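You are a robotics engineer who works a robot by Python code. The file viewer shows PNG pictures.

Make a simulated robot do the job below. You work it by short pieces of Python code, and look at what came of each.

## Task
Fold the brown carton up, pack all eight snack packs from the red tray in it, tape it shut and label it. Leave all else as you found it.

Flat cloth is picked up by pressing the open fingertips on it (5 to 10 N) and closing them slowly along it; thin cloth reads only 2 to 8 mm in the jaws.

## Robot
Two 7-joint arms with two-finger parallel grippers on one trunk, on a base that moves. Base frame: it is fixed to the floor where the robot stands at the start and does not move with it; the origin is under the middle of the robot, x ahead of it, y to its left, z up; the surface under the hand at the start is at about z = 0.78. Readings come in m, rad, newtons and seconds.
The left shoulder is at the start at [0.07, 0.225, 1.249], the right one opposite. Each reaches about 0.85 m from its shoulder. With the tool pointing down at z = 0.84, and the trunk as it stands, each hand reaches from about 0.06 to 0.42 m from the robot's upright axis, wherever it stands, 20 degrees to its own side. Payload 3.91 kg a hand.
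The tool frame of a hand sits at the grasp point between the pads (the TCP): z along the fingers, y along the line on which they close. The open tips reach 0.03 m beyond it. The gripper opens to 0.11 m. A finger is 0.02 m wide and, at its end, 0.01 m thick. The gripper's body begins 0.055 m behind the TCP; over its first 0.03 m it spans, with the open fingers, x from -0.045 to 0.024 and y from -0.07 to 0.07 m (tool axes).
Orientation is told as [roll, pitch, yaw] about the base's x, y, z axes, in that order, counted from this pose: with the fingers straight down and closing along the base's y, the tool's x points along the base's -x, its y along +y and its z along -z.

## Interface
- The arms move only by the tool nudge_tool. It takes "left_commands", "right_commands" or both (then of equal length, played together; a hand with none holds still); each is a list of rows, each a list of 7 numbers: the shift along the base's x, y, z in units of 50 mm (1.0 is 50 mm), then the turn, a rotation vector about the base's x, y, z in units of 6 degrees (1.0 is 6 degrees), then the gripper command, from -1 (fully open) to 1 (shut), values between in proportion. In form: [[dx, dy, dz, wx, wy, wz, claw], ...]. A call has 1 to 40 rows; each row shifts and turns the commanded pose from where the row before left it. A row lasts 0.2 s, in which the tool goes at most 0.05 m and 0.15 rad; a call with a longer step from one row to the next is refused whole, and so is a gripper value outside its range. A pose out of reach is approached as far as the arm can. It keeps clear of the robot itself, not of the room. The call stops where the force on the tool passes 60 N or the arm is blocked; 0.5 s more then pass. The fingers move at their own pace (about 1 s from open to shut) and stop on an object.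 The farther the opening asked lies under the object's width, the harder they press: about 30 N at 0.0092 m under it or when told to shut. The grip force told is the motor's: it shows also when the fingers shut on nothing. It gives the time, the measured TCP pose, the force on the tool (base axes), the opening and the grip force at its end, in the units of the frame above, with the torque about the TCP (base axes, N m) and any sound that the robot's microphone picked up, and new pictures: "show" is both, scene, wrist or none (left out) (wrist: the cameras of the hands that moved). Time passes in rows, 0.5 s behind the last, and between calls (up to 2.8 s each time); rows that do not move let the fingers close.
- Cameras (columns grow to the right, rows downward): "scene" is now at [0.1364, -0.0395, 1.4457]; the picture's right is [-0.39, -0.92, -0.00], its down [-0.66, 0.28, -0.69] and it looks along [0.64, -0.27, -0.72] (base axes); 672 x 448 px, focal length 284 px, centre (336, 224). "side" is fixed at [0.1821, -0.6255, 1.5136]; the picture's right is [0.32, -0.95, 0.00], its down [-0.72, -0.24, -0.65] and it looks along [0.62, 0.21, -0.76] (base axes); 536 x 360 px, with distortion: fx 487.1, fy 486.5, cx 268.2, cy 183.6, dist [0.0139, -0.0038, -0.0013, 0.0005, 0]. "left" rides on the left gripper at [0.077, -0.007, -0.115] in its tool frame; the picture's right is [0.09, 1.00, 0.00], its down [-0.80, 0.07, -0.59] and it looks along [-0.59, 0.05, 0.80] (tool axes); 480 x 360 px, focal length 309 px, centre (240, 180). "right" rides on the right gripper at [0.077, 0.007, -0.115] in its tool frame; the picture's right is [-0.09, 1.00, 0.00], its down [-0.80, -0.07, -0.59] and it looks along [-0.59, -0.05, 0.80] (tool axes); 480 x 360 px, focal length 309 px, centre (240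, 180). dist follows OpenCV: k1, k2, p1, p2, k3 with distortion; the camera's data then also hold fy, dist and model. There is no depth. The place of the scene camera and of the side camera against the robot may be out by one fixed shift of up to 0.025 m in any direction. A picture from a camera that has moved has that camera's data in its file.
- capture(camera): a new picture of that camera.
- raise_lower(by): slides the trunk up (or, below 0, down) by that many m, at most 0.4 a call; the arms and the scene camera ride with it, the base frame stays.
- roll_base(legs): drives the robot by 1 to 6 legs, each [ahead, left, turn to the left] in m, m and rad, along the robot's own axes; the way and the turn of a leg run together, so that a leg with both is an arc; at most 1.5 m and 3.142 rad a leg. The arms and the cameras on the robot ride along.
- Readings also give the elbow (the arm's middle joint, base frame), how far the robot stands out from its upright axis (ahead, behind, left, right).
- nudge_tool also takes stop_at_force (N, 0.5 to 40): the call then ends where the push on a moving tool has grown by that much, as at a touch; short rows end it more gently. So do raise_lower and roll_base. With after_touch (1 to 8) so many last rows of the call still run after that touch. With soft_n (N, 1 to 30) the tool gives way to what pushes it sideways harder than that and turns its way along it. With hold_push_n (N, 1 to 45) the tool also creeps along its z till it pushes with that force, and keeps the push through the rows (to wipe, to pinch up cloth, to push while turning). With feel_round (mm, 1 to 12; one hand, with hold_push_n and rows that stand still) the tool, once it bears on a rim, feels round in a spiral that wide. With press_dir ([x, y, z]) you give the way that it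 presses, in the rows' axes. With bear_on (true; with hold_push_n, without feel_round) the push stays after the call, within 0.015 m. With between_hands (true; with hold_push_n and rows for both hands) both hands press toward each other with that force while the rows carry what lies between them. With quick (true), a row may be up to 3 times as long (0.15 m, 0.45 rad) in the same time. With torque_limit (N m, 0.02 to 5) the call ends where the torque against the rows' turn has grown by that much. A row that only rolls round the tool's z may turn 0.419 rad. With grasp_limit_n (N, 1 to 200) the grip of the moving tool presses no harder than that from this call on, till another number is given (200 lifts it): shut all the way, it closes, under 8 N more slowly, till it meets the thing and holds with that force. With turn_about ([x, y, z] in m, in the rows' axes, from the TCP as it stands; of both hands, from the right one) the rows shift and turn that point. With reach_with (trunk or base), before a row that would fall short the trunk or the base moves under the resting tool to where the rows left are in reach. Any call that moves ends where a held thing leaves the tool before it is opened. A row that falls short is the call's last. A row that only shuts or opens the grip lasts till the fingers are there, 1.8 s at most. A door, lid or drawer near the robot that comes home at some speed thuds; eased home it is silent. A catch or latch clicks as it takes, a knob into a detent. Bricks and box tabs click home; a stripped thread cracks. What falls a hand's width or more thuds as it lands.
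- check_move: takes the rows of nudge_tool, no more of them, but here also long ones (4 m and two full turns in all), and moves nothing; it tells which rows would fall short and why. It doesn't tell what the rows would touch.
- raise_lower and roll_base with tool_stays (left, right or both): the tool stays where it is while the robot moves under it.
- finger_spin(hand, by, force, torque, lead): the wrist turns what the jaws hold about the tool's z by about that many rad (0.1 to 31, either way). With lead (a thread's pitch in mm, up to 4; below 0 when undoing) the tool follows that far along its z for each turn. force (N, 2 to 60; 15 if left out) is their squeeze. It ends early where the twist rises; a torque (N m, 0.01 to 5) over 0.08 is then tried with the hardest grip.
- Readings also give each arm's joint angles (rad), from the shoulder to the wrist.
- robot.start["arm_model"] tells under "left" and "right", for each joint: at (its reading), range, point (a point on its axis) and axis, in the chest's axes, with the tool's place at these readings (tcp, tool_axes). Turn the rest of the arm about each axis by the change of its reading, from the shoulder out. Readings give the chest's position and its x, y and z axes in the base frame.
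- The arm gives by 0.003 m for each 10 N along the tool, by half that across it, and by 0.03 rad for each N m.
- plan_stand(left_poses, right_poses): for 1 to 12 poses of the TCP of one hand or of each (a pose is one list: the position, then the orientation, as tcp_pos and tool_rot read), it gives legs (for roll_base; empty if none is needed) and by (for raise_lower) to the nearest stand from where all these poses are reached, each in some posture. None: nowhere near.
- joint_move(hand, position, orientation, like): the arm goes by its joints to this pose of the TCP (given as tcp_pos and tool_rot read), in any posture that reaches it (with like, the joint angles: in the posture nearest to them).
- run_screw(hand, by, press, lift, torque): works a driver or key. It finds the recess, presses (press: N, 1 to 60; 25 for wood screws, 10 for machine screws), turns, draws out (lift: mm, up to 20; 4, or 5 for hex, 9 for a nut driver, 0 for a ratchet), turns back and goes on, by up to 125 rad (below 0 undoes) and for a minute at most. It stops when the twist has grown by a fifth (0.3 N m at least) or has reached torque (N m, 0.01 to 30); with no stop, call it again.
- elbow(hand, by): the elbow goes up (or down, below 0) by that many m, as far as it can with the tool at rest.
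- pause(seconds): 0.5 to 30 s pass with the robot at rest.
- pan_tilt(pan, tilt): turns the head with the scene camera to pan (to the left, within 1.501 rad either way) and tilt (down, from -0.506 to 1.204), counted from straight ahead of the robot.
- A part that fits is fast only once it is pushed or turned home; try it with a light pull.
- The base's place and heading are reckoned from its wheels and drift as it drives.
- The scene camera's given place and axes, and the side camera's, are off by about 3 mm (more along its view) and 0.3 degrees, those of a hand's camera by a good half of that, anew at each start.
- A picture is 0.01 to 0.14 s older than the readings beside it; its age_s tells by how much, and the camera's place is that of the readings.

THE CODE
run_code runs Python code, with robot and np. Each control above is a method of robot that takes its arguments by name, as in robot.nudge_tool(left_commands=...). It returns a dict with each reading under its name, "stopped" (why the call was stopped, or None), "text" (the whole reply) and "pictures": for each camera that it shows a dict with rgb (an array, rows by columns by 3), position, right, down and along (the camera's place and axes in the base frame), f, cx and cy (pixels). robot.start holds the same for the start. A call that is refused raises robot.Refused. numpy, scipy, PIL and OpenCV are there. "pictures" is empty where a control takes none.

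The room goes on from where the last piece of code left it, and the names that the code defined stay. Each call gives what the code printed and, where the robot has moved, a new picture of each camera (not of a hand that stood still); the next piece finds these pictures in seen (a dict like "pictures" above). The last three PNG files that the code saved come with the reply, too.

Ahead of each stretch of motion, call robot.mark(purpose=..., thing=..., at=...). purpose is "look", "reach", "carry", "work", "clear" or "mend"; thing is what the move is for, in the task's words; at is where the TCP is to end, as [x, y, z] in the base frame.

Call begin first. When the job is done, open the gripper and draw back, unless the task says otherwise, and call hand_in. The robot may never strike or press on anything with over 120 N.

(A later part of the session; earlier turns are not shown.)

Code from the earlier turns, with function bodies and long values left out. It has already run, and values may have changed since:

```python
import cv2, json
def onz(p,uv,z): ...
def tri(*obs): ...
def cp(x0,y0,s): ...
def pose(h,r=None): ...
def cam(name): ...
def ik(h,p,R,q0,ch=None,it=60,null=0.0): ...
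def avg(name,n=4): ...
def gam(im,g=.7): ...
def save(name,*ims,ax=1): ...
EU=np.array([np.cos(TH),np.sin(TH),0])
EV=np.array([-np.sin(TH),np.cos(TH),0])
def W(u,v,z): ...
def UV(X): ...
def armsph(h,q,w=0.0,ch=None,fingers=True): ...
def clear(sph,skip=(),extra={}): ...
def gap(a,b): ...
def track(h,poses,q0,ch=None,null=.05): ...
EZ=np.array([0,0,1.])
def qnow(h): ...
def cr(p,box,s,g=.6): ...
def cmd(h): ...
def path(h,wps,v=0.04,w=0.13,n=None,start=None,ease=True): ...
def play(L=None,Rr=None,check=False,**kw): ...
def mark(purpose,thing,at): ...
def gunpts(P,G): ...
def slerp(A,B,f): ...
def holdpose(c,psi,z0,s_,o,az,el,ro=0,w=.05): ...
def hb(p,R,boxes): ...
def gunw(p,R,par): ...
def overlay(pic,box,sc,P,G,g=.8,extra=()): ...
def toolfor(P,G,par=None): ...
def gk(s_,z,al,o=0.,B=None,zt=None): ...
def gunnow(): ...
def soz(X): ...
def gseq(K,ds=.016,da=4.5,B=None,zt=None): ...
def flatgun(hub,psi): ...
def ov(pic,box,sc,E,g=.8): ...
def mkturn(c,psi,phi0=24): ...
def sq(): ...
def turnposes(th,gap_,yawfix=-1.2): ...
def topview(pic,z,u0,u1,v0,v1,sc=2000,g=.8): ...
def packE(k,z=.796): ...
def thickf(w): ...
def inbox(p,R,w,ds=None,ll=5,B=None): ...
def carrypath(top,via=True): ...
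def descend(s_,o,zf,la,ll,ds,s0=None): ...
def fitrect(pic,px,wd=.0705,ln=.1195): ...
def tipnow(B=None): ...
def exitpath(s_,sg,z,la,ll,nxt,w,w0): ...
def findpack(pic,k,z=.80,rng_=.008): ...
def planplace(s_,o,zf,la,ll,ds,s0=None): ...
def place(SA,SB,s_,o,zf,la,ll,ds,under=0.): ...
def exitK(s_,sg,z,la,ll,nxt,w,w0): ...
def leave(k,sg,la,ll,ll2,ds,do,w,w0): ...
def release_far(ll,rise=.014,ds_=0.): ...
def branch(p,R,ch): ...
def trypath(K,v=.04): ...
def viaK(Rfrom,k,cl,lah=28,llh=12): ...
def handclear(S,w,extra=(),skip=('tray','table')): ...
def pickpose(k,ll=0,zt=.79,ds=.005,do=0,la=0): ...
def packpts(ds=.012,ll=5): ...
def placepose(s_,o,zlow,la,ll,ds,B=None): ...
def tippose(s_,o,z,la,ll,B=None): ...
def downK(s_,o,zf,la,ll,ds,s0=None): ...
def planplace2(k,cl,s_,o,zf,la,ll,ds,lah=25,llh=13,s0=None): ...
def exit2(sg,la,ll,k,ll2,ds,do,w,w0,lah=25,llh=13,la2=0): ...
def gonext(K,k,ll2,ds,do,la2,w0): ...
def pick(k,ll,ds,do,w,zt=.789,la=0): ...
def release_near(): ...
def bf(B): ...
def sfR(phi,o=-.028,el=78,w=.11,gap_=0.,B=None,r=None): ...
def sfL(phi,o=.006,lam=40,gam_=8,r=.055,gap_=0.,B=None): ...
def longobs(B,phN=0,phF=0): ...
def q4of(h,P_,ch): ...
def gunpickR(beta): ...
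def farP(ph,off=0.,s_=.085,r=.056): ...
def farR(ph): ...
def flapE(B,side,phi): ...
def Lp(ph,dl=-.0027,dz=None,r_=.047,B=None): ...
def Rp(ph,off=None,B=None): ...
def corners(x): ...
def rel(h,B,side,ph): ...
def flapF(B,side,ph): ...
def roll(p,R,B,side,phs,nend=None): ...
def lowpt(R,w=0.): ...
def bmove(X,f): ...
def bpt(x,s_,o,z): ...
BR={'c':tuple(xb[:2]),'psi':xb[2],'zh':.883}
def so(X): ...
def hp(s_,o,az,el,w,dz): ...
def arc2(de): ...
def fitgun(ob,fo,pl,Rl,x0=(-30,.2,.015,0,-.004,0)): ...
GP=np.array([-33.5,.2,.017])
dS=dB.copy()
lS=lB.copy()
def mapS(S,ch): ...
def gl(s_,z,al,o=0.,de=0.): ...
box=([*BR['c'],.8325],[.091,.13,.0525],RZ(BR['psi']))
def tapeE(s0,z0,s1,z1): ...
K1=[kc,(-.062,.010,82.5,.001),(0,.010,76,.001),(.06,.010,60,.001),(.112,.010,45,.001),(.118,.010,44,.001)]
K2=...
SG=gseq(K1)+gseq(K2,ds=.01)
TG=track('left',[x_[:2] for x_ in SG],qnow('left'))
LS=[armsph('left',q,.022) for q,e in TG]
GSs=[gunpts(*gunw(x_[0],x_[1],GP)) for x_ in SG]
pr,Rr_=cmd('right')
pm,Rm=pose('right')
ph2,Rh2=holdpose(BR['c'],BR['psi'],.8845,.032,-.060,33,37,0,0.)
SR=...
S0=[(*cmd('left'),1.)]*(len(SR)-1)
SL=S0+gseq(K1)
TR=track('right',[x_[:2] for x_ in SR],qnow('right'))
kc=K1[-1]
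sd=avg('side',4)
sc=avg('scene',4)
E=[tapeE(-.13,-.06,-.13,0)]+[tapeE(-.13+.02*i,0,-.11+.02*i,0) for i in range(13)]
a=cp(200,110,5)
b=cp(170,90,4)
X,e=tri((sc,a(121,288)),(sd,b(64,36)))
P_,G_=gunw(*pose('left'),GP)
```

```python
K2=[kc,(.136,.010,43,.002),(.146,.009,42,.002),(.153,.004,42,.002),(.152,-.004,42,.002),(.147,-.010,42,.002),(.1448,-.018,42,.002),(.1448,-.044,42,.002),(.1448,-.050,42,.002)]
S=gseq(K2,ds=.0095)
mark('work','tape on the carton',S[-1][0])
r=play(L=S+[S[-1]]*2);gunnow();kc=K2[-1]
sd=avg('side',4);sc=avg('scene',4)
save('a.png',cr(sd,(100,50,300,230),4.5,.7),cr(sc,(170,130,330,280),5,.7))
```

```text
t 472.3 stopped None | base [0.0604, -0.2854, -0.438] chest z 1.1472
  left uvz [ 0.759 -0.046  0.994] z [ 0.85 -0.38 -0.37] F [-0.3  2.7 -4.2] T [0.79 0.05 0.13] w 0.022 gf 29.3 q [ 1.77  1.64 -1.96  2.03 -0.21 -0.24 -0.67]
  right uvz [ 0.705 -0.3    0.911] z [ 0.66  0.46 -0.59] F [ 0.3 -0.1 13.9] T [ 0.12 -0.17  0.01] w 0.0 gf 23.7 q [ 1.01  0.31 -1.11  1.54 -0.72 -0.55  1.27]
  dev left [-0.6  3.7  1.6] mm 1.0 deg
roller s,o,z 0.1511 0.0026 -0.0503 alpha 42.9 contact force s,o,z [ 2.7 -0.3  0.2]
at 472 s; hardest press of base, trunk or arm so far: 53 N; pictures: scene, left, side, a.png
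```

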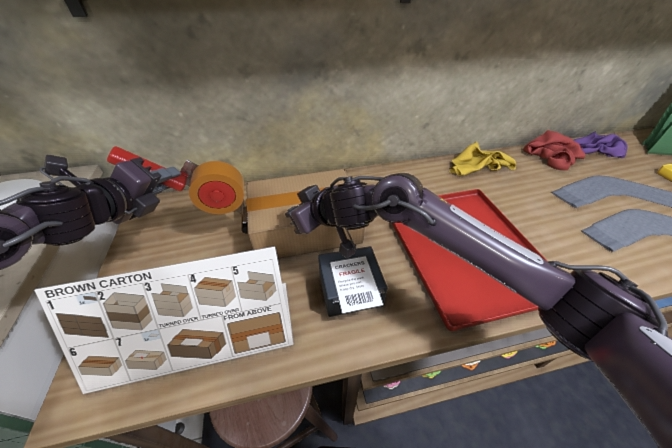

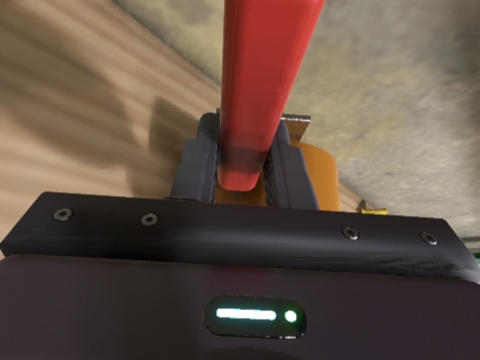

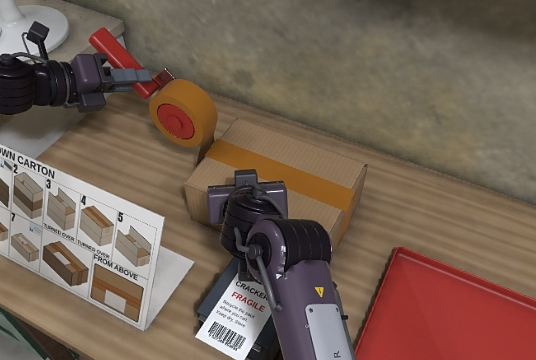

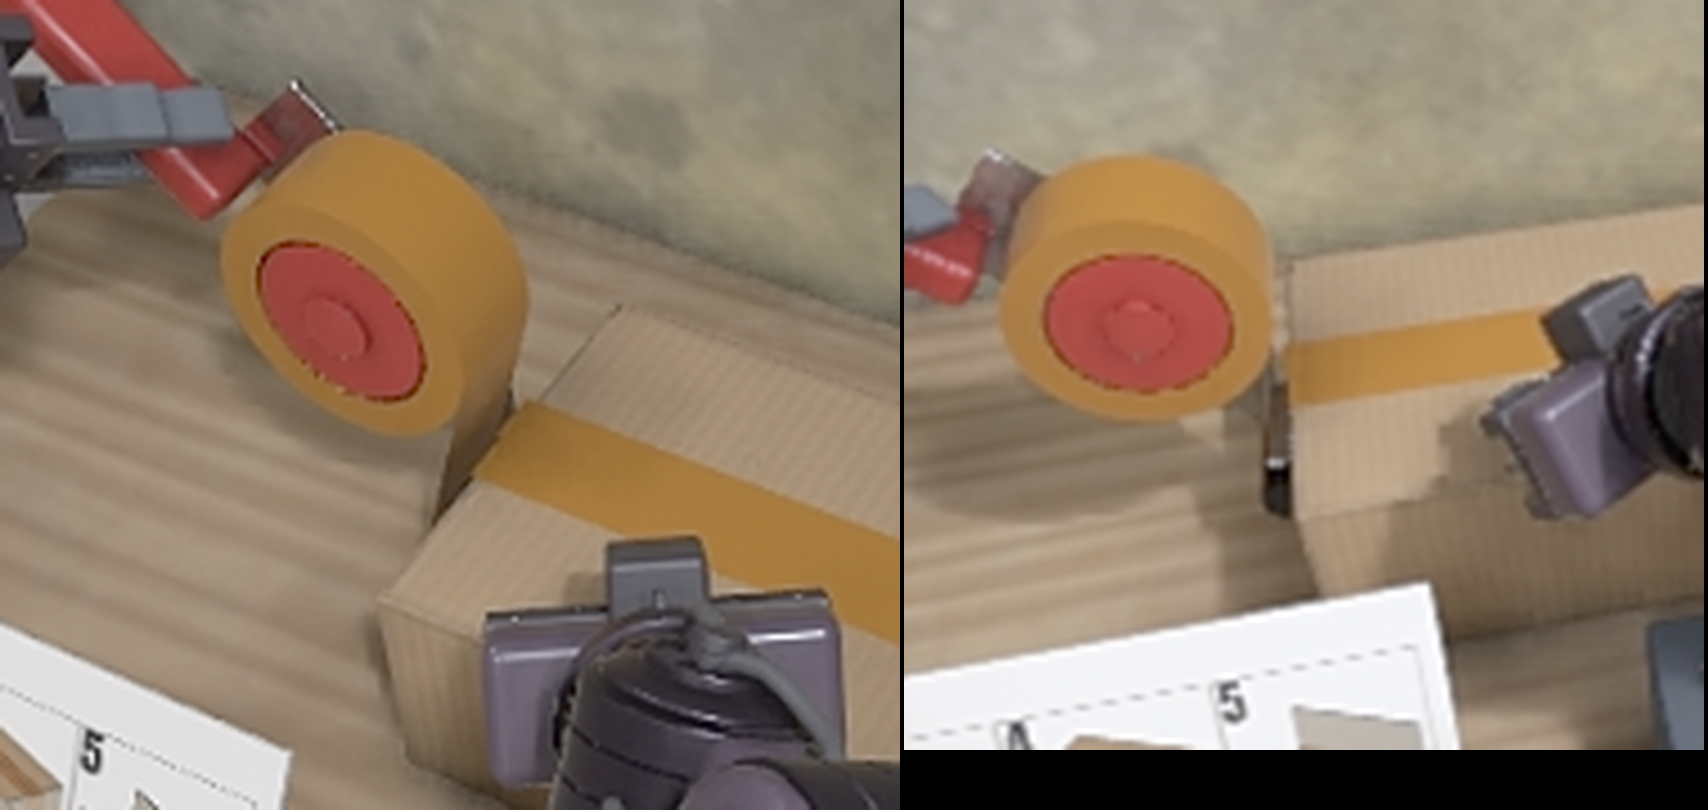

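```python
K3=[kc,(.149,-.044,42,.002),(.149,-.012,42,.002),(.146,-.006,42,.002),(.1412,-.006,42,.002)]
S=gseq(K3,ds=.012)
mark('mend','tape on the left end wall',S[-1][0])
r=play(L=S+[S[-1]]*3);gunnow();kc=K3[-1]
```

```text
t 474.2 stopped None | base [0.0604, -0.2853, -0.438] chest z 1.1472
  left uvz [ 0.759 -0.049  1.038] z [ 0.85 -0.37 -0.38] F [-0.3  4.9 -3.8] T [1.04 0.09 0.15] w 0.0221 gf 30.0 q [ 1.82  1.65 -1.84  2.05 -0.38 -0.24 -0.6 ]
  right uvz [ 0.705 -0.3    0.911] z [ 0.66  0.46 -0.59] F [-0.  -0.1 13.7] T [ 0.15 -0.16  0.  ] w 0.0 gf 23.4 q [ 1.01  0.31 -1.11  1.54 -0.72 -0.55  1.27]
   heard : rip
  dev left [-0.9  3.6  1.4] mm 1.5 deg
roller s,o,z 0.1489 0.0025 -0.0076 alpha 43.4 contact force s,o,z [ 5.  -0.1  0.6]
at 474 s; hardest press of base, trunk or arm so far: 53 N; pictures: scene, left, side
```

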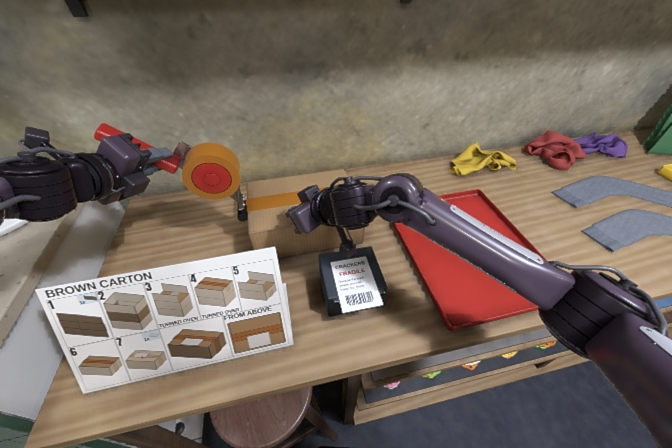

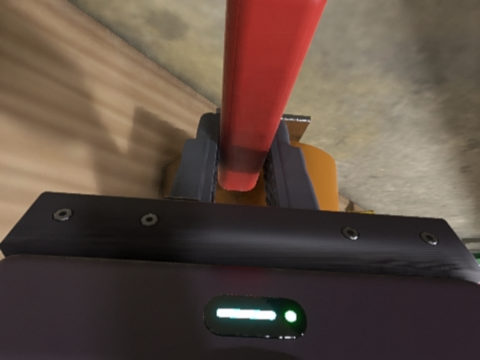

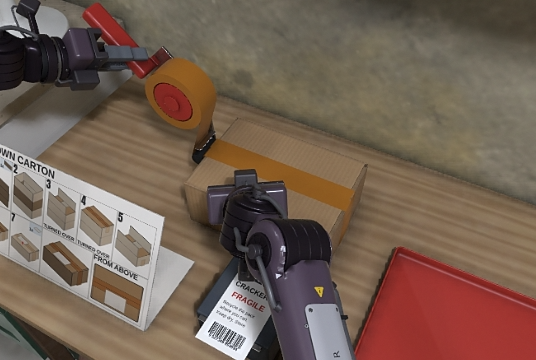

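```python
K4=[kc,(.1412,-.010,42,.002),(.1414,-.047,42,.002),(.1414,-.052,42,.002)]
S=gseq(K4,ds=.0065)
mark('work','tape on the left end wall',S[-1][0])
r=play(L=S+[S[-1]]*2);gunnow();kc=K4[-1]
```

```text
t 476.3 stopped None | base [0.0604, -0.2854, -0.438] chest z 1.1472
  left uvz [ 0.759 -0.048  0.992] z [ 0.85 -0.37 -0.38] F [-0.2  4.8 -3.7] T [1.   0.09 0.12] w 0.0221 gf 30.2 q [ 1.72  1.63 -1.92  2.03 -0.2  -0.25 -0.67]
  right uvz [ 0.705 -0.3    0.911] z [ 0.66  0.46 -0.59] F [-0.3  0.2 13.9] T [ 0.16 -0.22  0.  ] w 0.0 gf 23.7 q [ 1.01  0.31 -1.11  1.54 -0.72 -0.55  1.27]
   heard : rip, snap, rip
  dev left [-0.8  4.6  1.2] mm 1.3 deg
roller s,o,z 0.1495 0.0025 -0.0534 alpha 43.2 contact force s,o,z [ 4.8 -0.   0.7]
at 476 s; hardest press of base, trunk or arm so far: 53 N; pictures: scene, left, side
```

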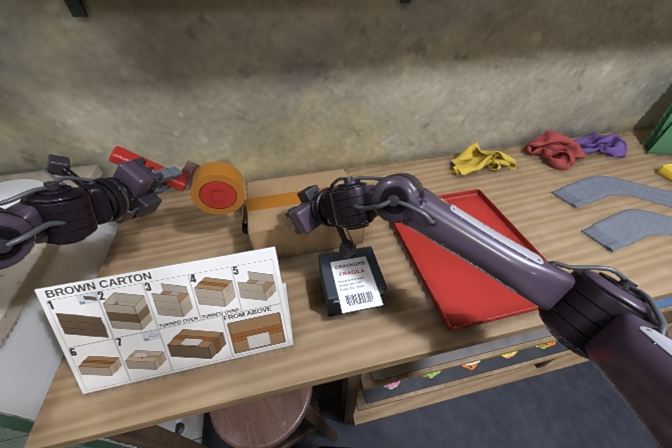

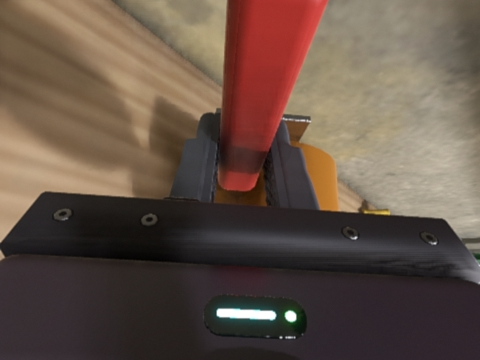

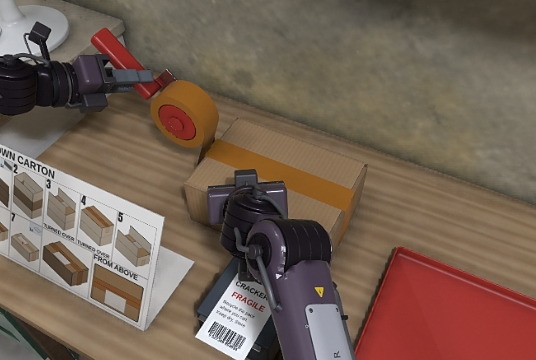

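```python
K5=[kc,(.1418,-.052,46,.002),(.1425,-.052,54,.002),(.1435,-.052,57.5,.002)]
S=gseq(K5,da=3)
mark('work','tape gun: cut the tape',S[-1][0])
r=play(L=S+[S[-1]]*2);gunnow();kc=K5[-1]
sd=avg('side',2);sc=avg('scene',2)
save('a.png',cr(sd,(100,50,300,230),4.5,.7),cr(sc,(170,130,330,280),5,.7))
```

```text
t 478.2 stopped None | base [0.0604, -0.2853, -0.438] chest z 1.1473
  left uvz [ 0.761 -0.091  1.021] z [ 0.85 -0.26 -0.46] F [-0.2  6.8 -1.1] T [ 0.9   0.11 -0.02] w 0.0219 gf 29.8 q [ 1.8   1.47 -1.81  2.07 -0.54 -0.48 -0.65]
  right uvz [ 0.705 -0.3    0.911] z [ 0.66  0.46 -0.59] F [ 0.2 -0.5 13.7] T [ 0.15 -0.26  0.01] w 0.0 gf 23.3 q [ 1.01  0.31 -1.11  1.54 -0.72 -0.55  1.27]
   heard : snap
  dev left [0.2 6.5 2.2] mm 1.4 deg
roller s,o,z 0.1539 0.0048 -0.0512 alpha 58.7 contact force s,o,z [ 6.8 -0.   3.3]
at 478 s; hardest press of base, trunk or arm so far: 53 N; pictures: scene, left, side, a.png
```

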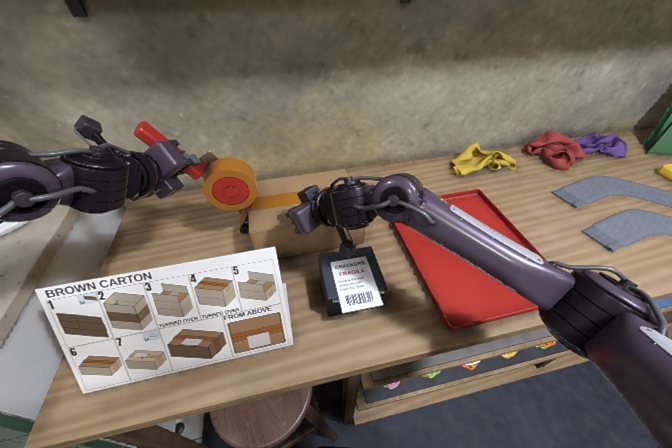

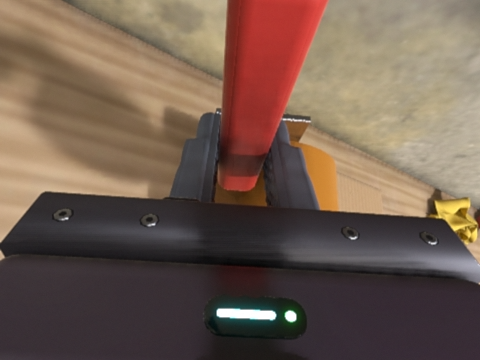

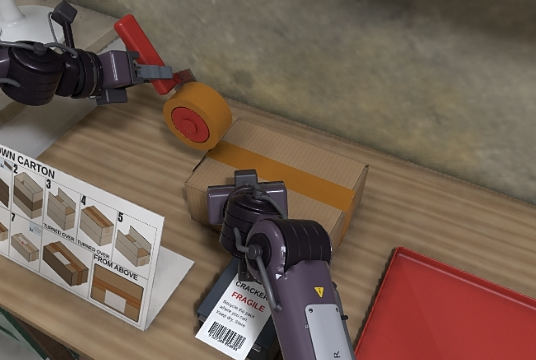

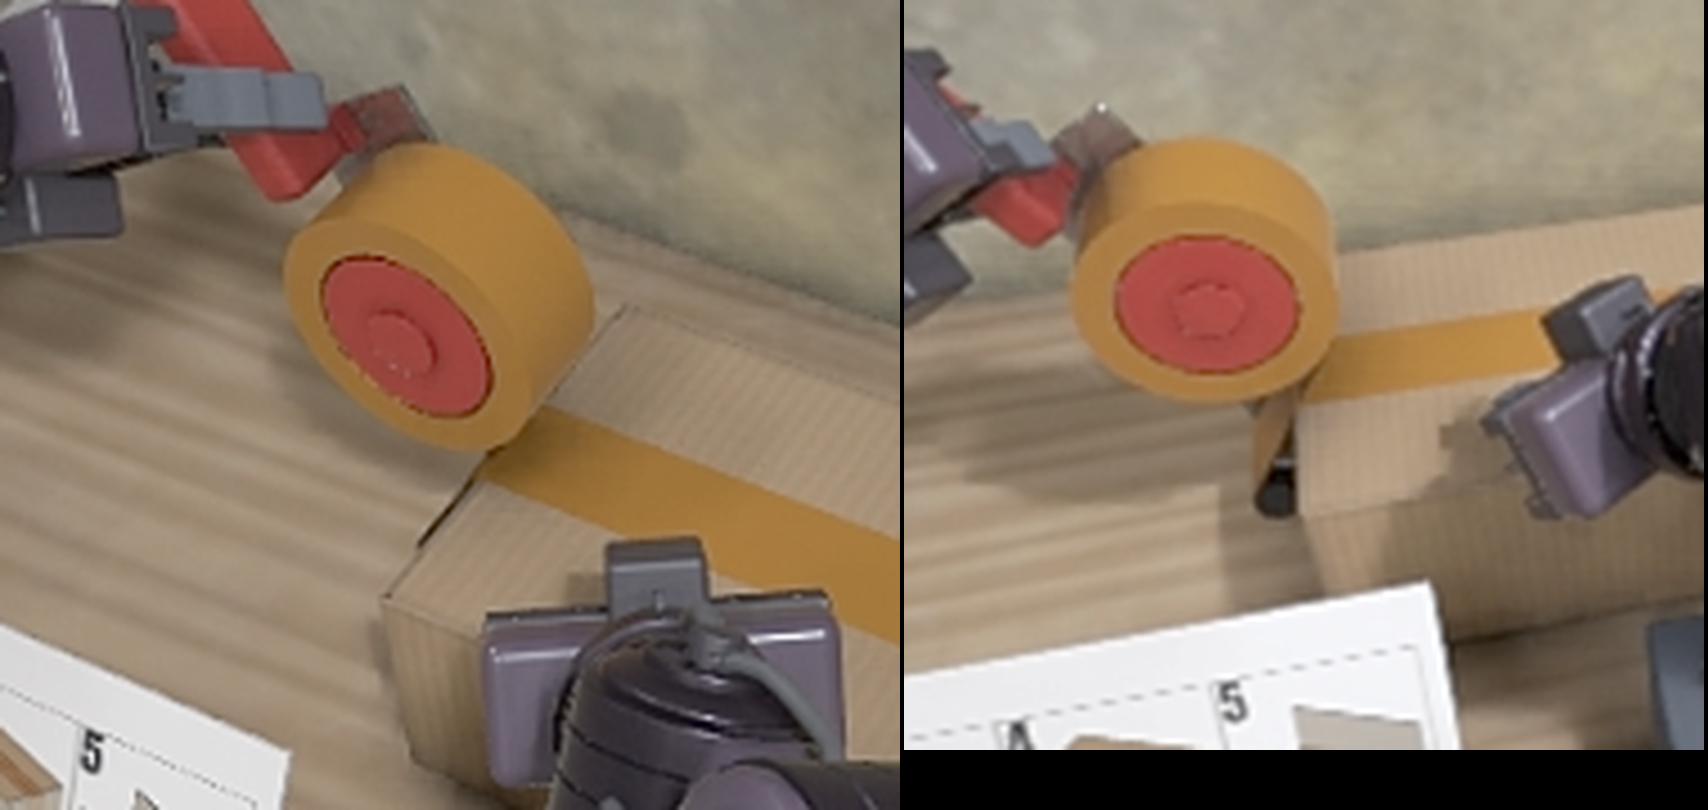

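```python
RG2=gunpickR(20);pG=W(.878,.070,.820);hG=EU.copy()
pT=arc2(50)+W(.003,0,0)
K=[(*toolfor(*gk(.170,-.045,57.5,.002)),0.),(W(.772,.02,1.022),slerp(toolfor(*gk(.17,-.045,57.5))[1],RG2,.55),0.),(pT+.022*EZ,RG2,0.),(pT+.003*EZ,RG2,0.)]
S=path('left',K,v=.03,w=.11)
T=track('left',[x_[:2] for x_ in S],qnow('left'))
for x_,(q,e) in zip(S,T):
    P_,G_=gunw(x_[0],x_[1],GP);gp=gunpts(P_,G_);sp=armsph('left',q,.022)
    print(UV(x_[0]),UV(P_),q.round(2),round(e,3),clear(sp,('gun','gun2','handle')),clear(gp,('gun','gun2','handle'),{'box':box}),x_[2])
SA=[(arc2(d_),RG2,1.) for d_ in (48,44.5,40,35,30,25,20,15,10,5.5,2,0)]
play(L=S+SA,check=True);
```

```text
[ 0.761 -0.084  1.022] [ 0.78  -0.163  0.836] [ 1.81  1.5  -1.8   2.08 -0.55 -0.44 -0.64] 0.0 (0.079, 'card') (-0.001, 'box') 1.0
[ 0.762 -0.061  1.025] [ 0.773 -0.134  0.836] [ 1.84  1.54 -1.78  2.04 -0.64 -0.36 -0.67] 0.0 (0.089, 'card') (0.02, 'box') 1.0
[ 0.764 -0.041  1.024] [ 0.759 -0.102  0.831] [ 1.87  1.52 -1.75  1.98 -0.78 -0.28 -0.7 ] 0.0 (0.104, 'card') (0.036, 'table') 1.0
[ 0.767 -0.021  1.024] [ 0.746 -0.069  0.827] [ 1.9   1.5  -1.73  1.9  -0.91 -0.2  -0.75] 0.0 (0.102, 'fan') (0.032, 'table') 1.0
[ 0.769 -0.001  1.023] [ 0.732 -0.036  0.826] [ 1.92  1.46 -1.71  1.81 -1.03 -0.14 -0.81] 0.0 (0.087, 'fan') (0.03, 'table') 1.0
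[0.772 0.019 1.022] [ 0.719 -0.002  0.827] [ 1.94  1.42 -1.71  1.71 -1.14 -0.1  -0.89] 0.0 (0.07, 'fan') (0.029, 'table') 1.0
[0.775 0.032 1.016] [0.707 0.026 0.824] [ 1.95  1.36 -1.72  1.62 -1.23 -0.07 -0.96] 0.0 (0.059, 'fan') (0.026, 'table') 1.0
[0.778 0.046 1.009] [0.696 0.053 0.823] [ 1.96  1.29 -1.73  1.51 -1.31 -0.05 -1.04] 0.0 (0.05, 'fan') (0.024, 'table') 1.0
[0.78  0.059 1.002] [0.685 0.08  0.824] [ 1.96  1.23 -1.76  1.4  -1.38 -0.03 -1.12] 0.0 (0.042, 'fan') (0.024, 'table') 1.0
[0.783 0.07  0.992] [0.678 0.102 0.821] [ 1.95  1.17 -1.78  1.31 -1.42 -0.03 -1.18] 0.0 (0.035, 'fan') (0.02, 'table') 1.0
[0.783 0.07  0.978] [0.678 0.102 0.807] [ 1.92  1.18 -1.79  1.33 -1.38 -0.03 -1.18] 0.0 (0.035, 'fan') (0.006, 'table') 1.0
every row is in reach
at 478 s; hardest press of base, trunk or arm so far: 53 N; pictures: scene, side
```

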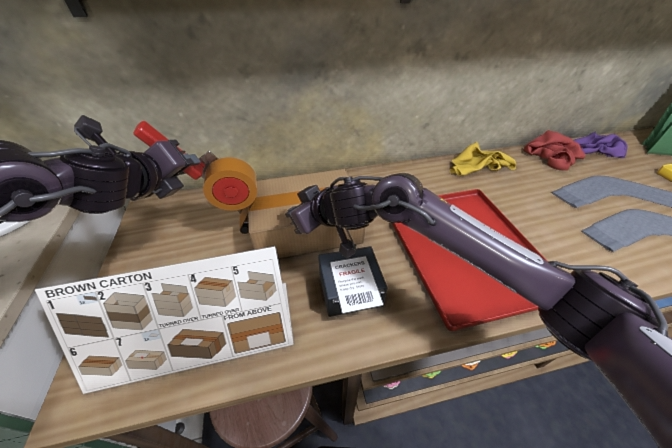

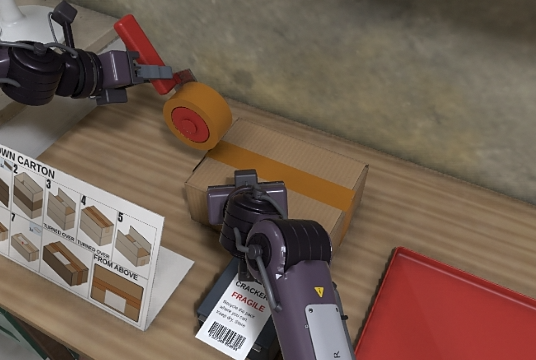

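```python
assert all(x_[2]==1. for x_ in S)
mark('carry','tape gun',pG)
r=play(L=S+[(pT-.001*EZ,RG2,1.)]*3)
lc=avg('left',3);sd=avg('side',2)
def wallE(sg,z0,z1,o=.024):
    f=lambda z,o_:W(*BR['c'],z)+sg*.13*dS+o_*lS+.006*EV
    return np.array([f(z0,-o),f(z1,-o),f(z1,o),f(z0,o),f(z0,-o)])
save('a.png',ov(lc,(240,0,480,360),3,[wallE(1,.78,.885,.09),wallE(1,.835,.885)],.6),overlay(sd,(20,0,190,180),4.3,*gunw(pose('left')[0]-.008*EV,pose('left')[1],GP)))
```

```text
t 481.1 stopped None | base [0.0604, -0.2854, -0.438] chest z 1.1464
  left uvz [0.784 0.073 0.975] z [ 0.35 -0.01 -0.94] F [-0.  -0.6 -2.8] T [ 0.12 -0.07  0.  ] w 0.0218 gf 29.9 q [ 2.01  1.18 -1.94  1.33 -1.32  0.02 -1.17]
  right uvz [ 0.705 -0.301  0.911] z [ 0.66  0.46 -0.59] F [ 0.1  0.5 14. ] T [ 0.16 -0.17  0.03] w 0.0 gf 23.2 q [ 1.01  0.31 -1.11  1.54 -0.72 -0.55  1.27]
  dev left [1.  2.9 1.2] mm 0.5 deg
at 481 s; hardest press of base, trunk or arm so far: 53 N; pictures: scene, left, side, a.png
```

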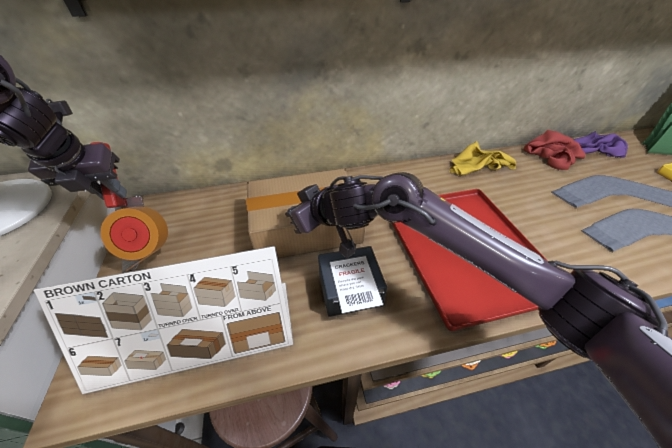

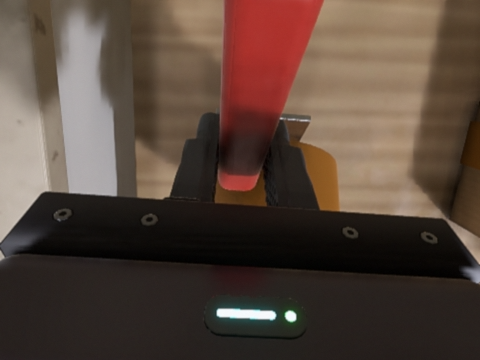

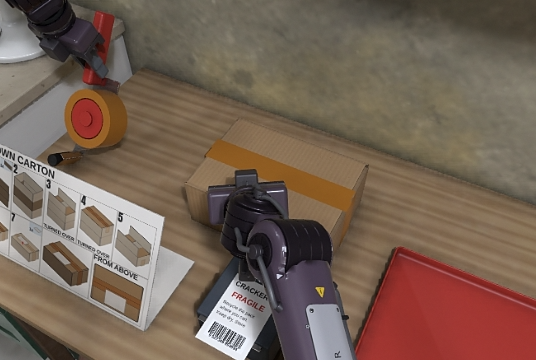

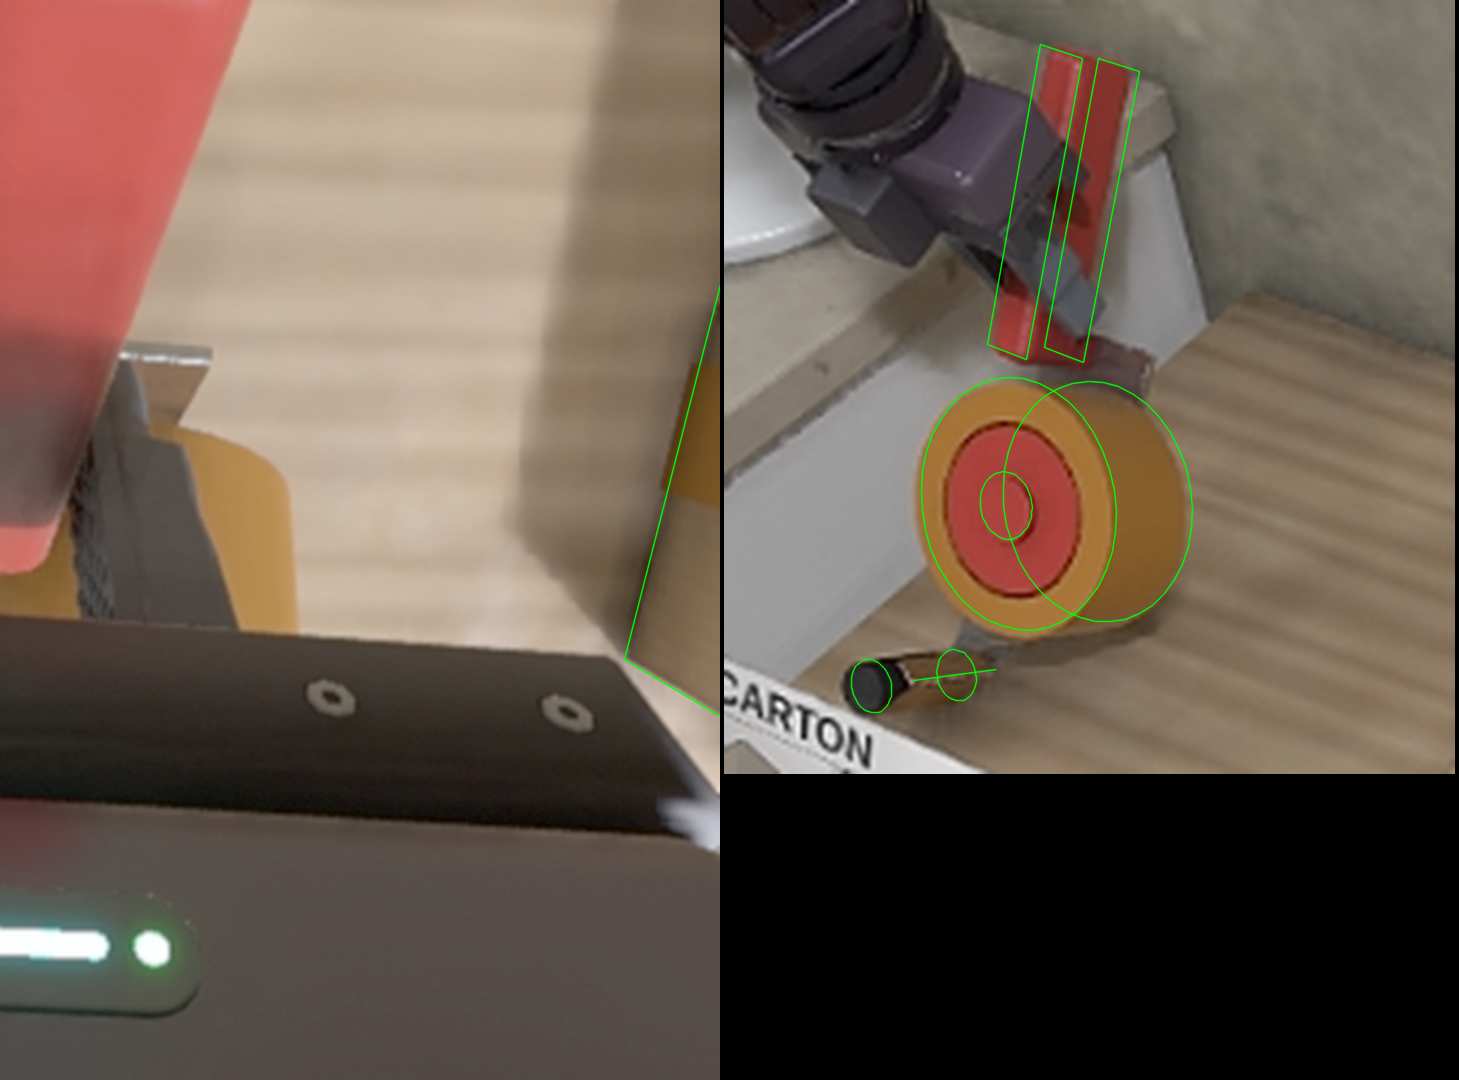

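```python
p_=cmd('left')[0]
SA=[(p_,RG2,1.)]*2+[(arc2(d_)+W(.003,0,-.001)*d_/50,RG2,1.) for d_ in (48,44.5,40,35,30,25,20,15,10,5.5,2,.5,.5,.5)]
assert all(x_[2]==1. for x_ in SA)
mark('carry','tape gun',pG)
r=play(L=SA,grasp_limit_n=5)
sc=avg('scene',2);sd=avg('side',2)
P_,G_=flatgun((.796,.037),0)
save('a.png',overlay(sd,(30,30,190,180),6,P_,G_),cr(cam('left'),(0,0,480,360),1.5,.8))
```

```text
t 484.4 stopped None | base [0.0603, -0.2854, -0.438] chest z 1.1461
  left uvz [0.878 0.072 0.827] z [ 0.34 -0.   -0.94] F [-0.8  0.5  7.7] T [ 0.15  0.1  -0.01] w 0.0219 gf 6.7 q [ 1.56  0.75 -1.99  0.62 -0.94  0.26 -1.3 ]
  right uvz [ 0.705 -0.301  0.91 ] z [ 0.66  0.45 -0.59] F [ 0.4 -0.3 13.7] T [ 0.12 -0.21  0.01] w 0.0 gf 23.7 q [ 1.01  0.31 -1.11  1.54 -0.72 -0.55  1.27]
  dev left [0.6 2.5 5. ] mm 0.3 deg
at 484 s; hardest press of base, trunk or arm so far: 53 N; pictures: scene, left, side, a.png
```

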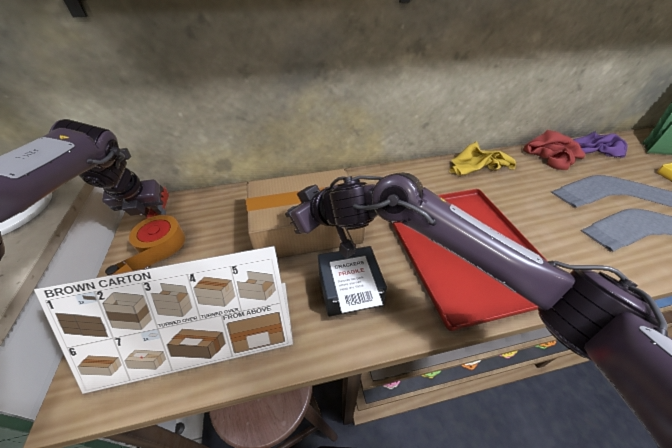

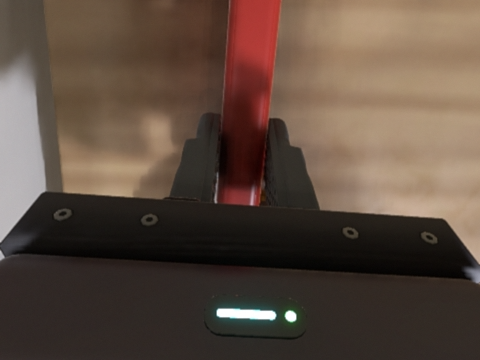

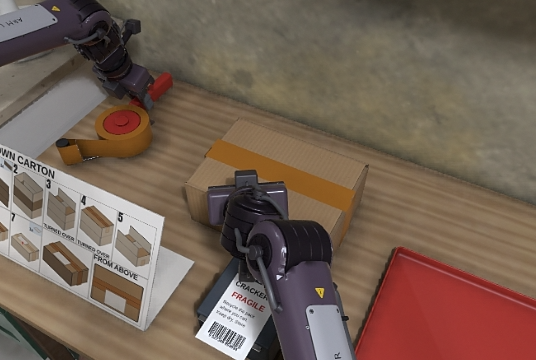

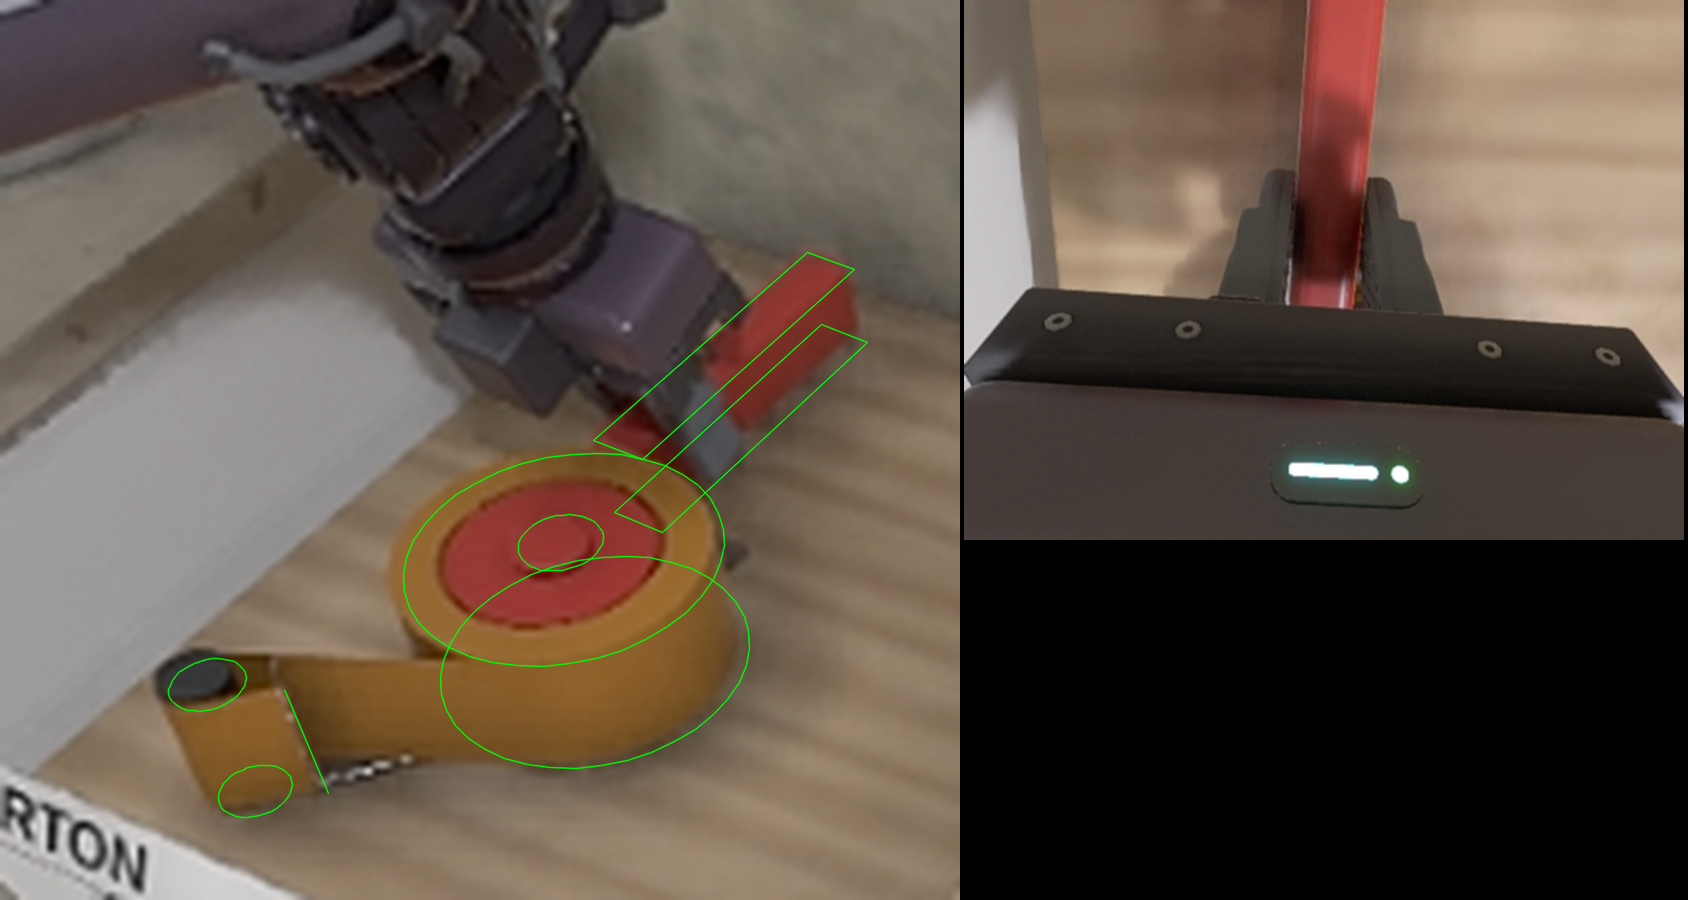

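```python
sc=avg('scene',8);sd=avg('side',8)
save('a.png',cr(sc,(305,235,400,330),9,.8),cr(sd,(180,250,290,360),8,.8))
save('b.png',cr(sc,(100,305,300,385),8,1.))
```

```text
at 484 s; hardest press of base, trunk or arm so far: 53 N; pictures: a.png, b.png
```

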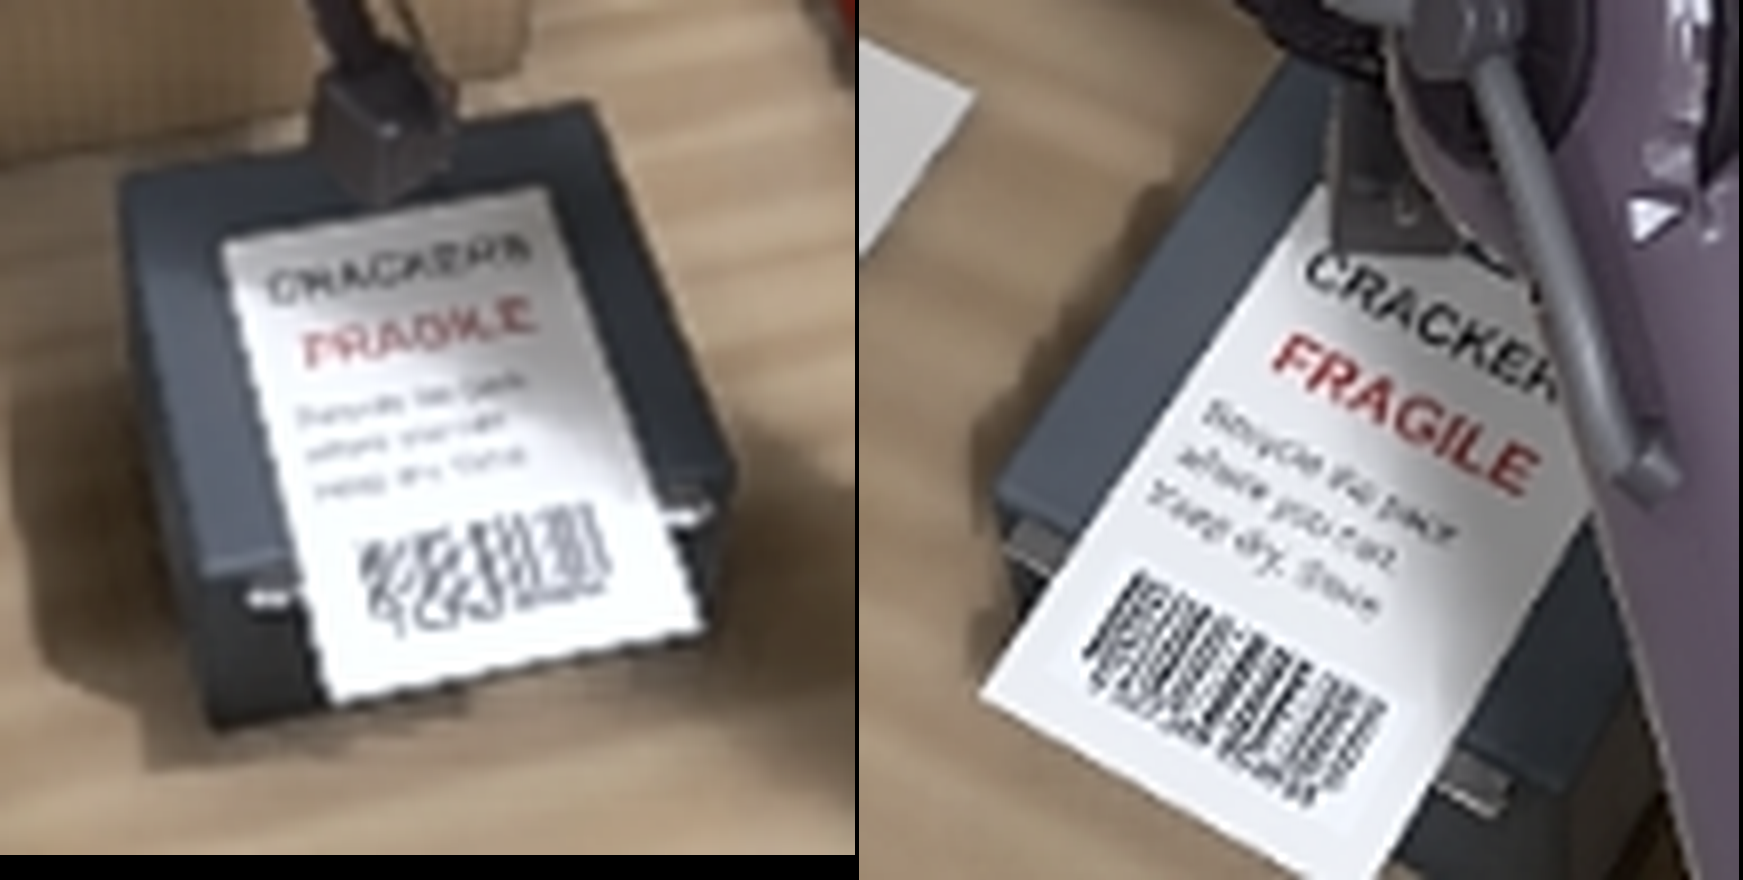

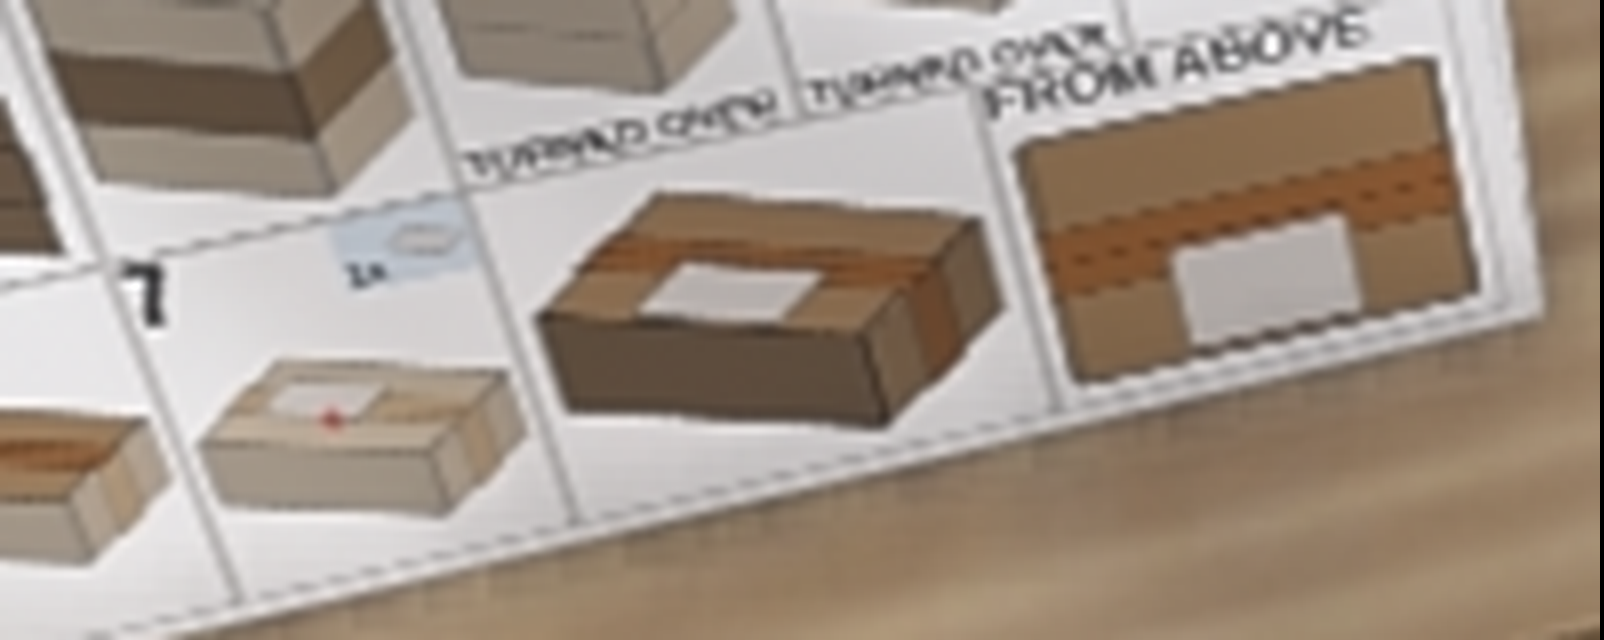

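```python
a=cp(305,235,9);b=cp(180,250,8)
for nm,x_,y_ in (('label far-left',(222,243),(1318-859,186)),('label near-left',(335,707),(980-859,695)),('disp top near-left',(200,572),(997-859,497)),('disp top near-right',(735,470),(1555-859,792)),('bar left',(250,598),(1006-859,553)),('bar right',(710,513),(1497-859,812))):
    X,e=tri((sc,a(*x_)),(sd,b(*y_)));print(nm,UV(X).round(4).tolist(),e)
for z in(.85,.855,.86):
    print(z,[UV(onz(sc,a(*x_),z))[:2].round(4).tolist() for x_ in ((222,243),(545,186),(707,628),(335,707))])
print('disp',[UV(onz(sc,a(*x_),.853))[:2].round(4).tolist() for x_ in ((118,180),(590,98))],UV(onz(sc,a(212,732),.78)))
def quad(p,pts,W_=780,H_=540,m=60):
    M=cv2.getPerspectiveTransform(np.float32(pts),np.float32([[m,m],[m+W_,m],[m+W_,m+H_],[m,m+H_]]));return cv2.warpPerspective(gam(p['rgb'],.9),M,(W_+2*m,H_+2*m),flags=cv2.INTER_CUBIC)
c_=cp(100,305,8)
save('a.png',quad(sc,[c_(1015,145),c_(1435,57),c_(1481,294),c_(1077,386)]),cr(sd,(75,260,160,330),9,.9))
```

```text
label far-left [0.5983, -0.3522, 0.8548] [0.0001, 0.0001]
label near-left [0.4852, -0.3528, 0.8519] [0.0012, 0.0012]
disp top near-left [0.5195, -0.3328, 0.8495] [0.0005, 0.0005]
disp top near-right [0.5183, -0.4475, 0.8539] [0.0003, 0.0003]
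bar left [0.5102, -0.3414, 0.8523] [0.0003, 0.0003]
bar right [0.5115, -0.44, 0.8506] [0.0005, 0.0005]
0.85 [[0.6018, -0.3528], [0.6024, -0.4301], [0.4861, -0.4313], [0.4848, -0.3534]]
0.855 [[0.5981, -0.3522], [0.5987, -0.4287], [0.4836, -0.4298], [0.4824, -0.3528]]
0.86 [[0.5944, -0.3516], [0.595, -0.4273], [0.4812, -0.4284], [0.4799, -0.3522]]
disp [[0.6225, -0.3321], [0.6238, -0.4471]] [ 0.519 -0.333  0.78 ]
at 484 s; hardest press of base, trunk or arm so far: 53 N; pictures: a.png
```

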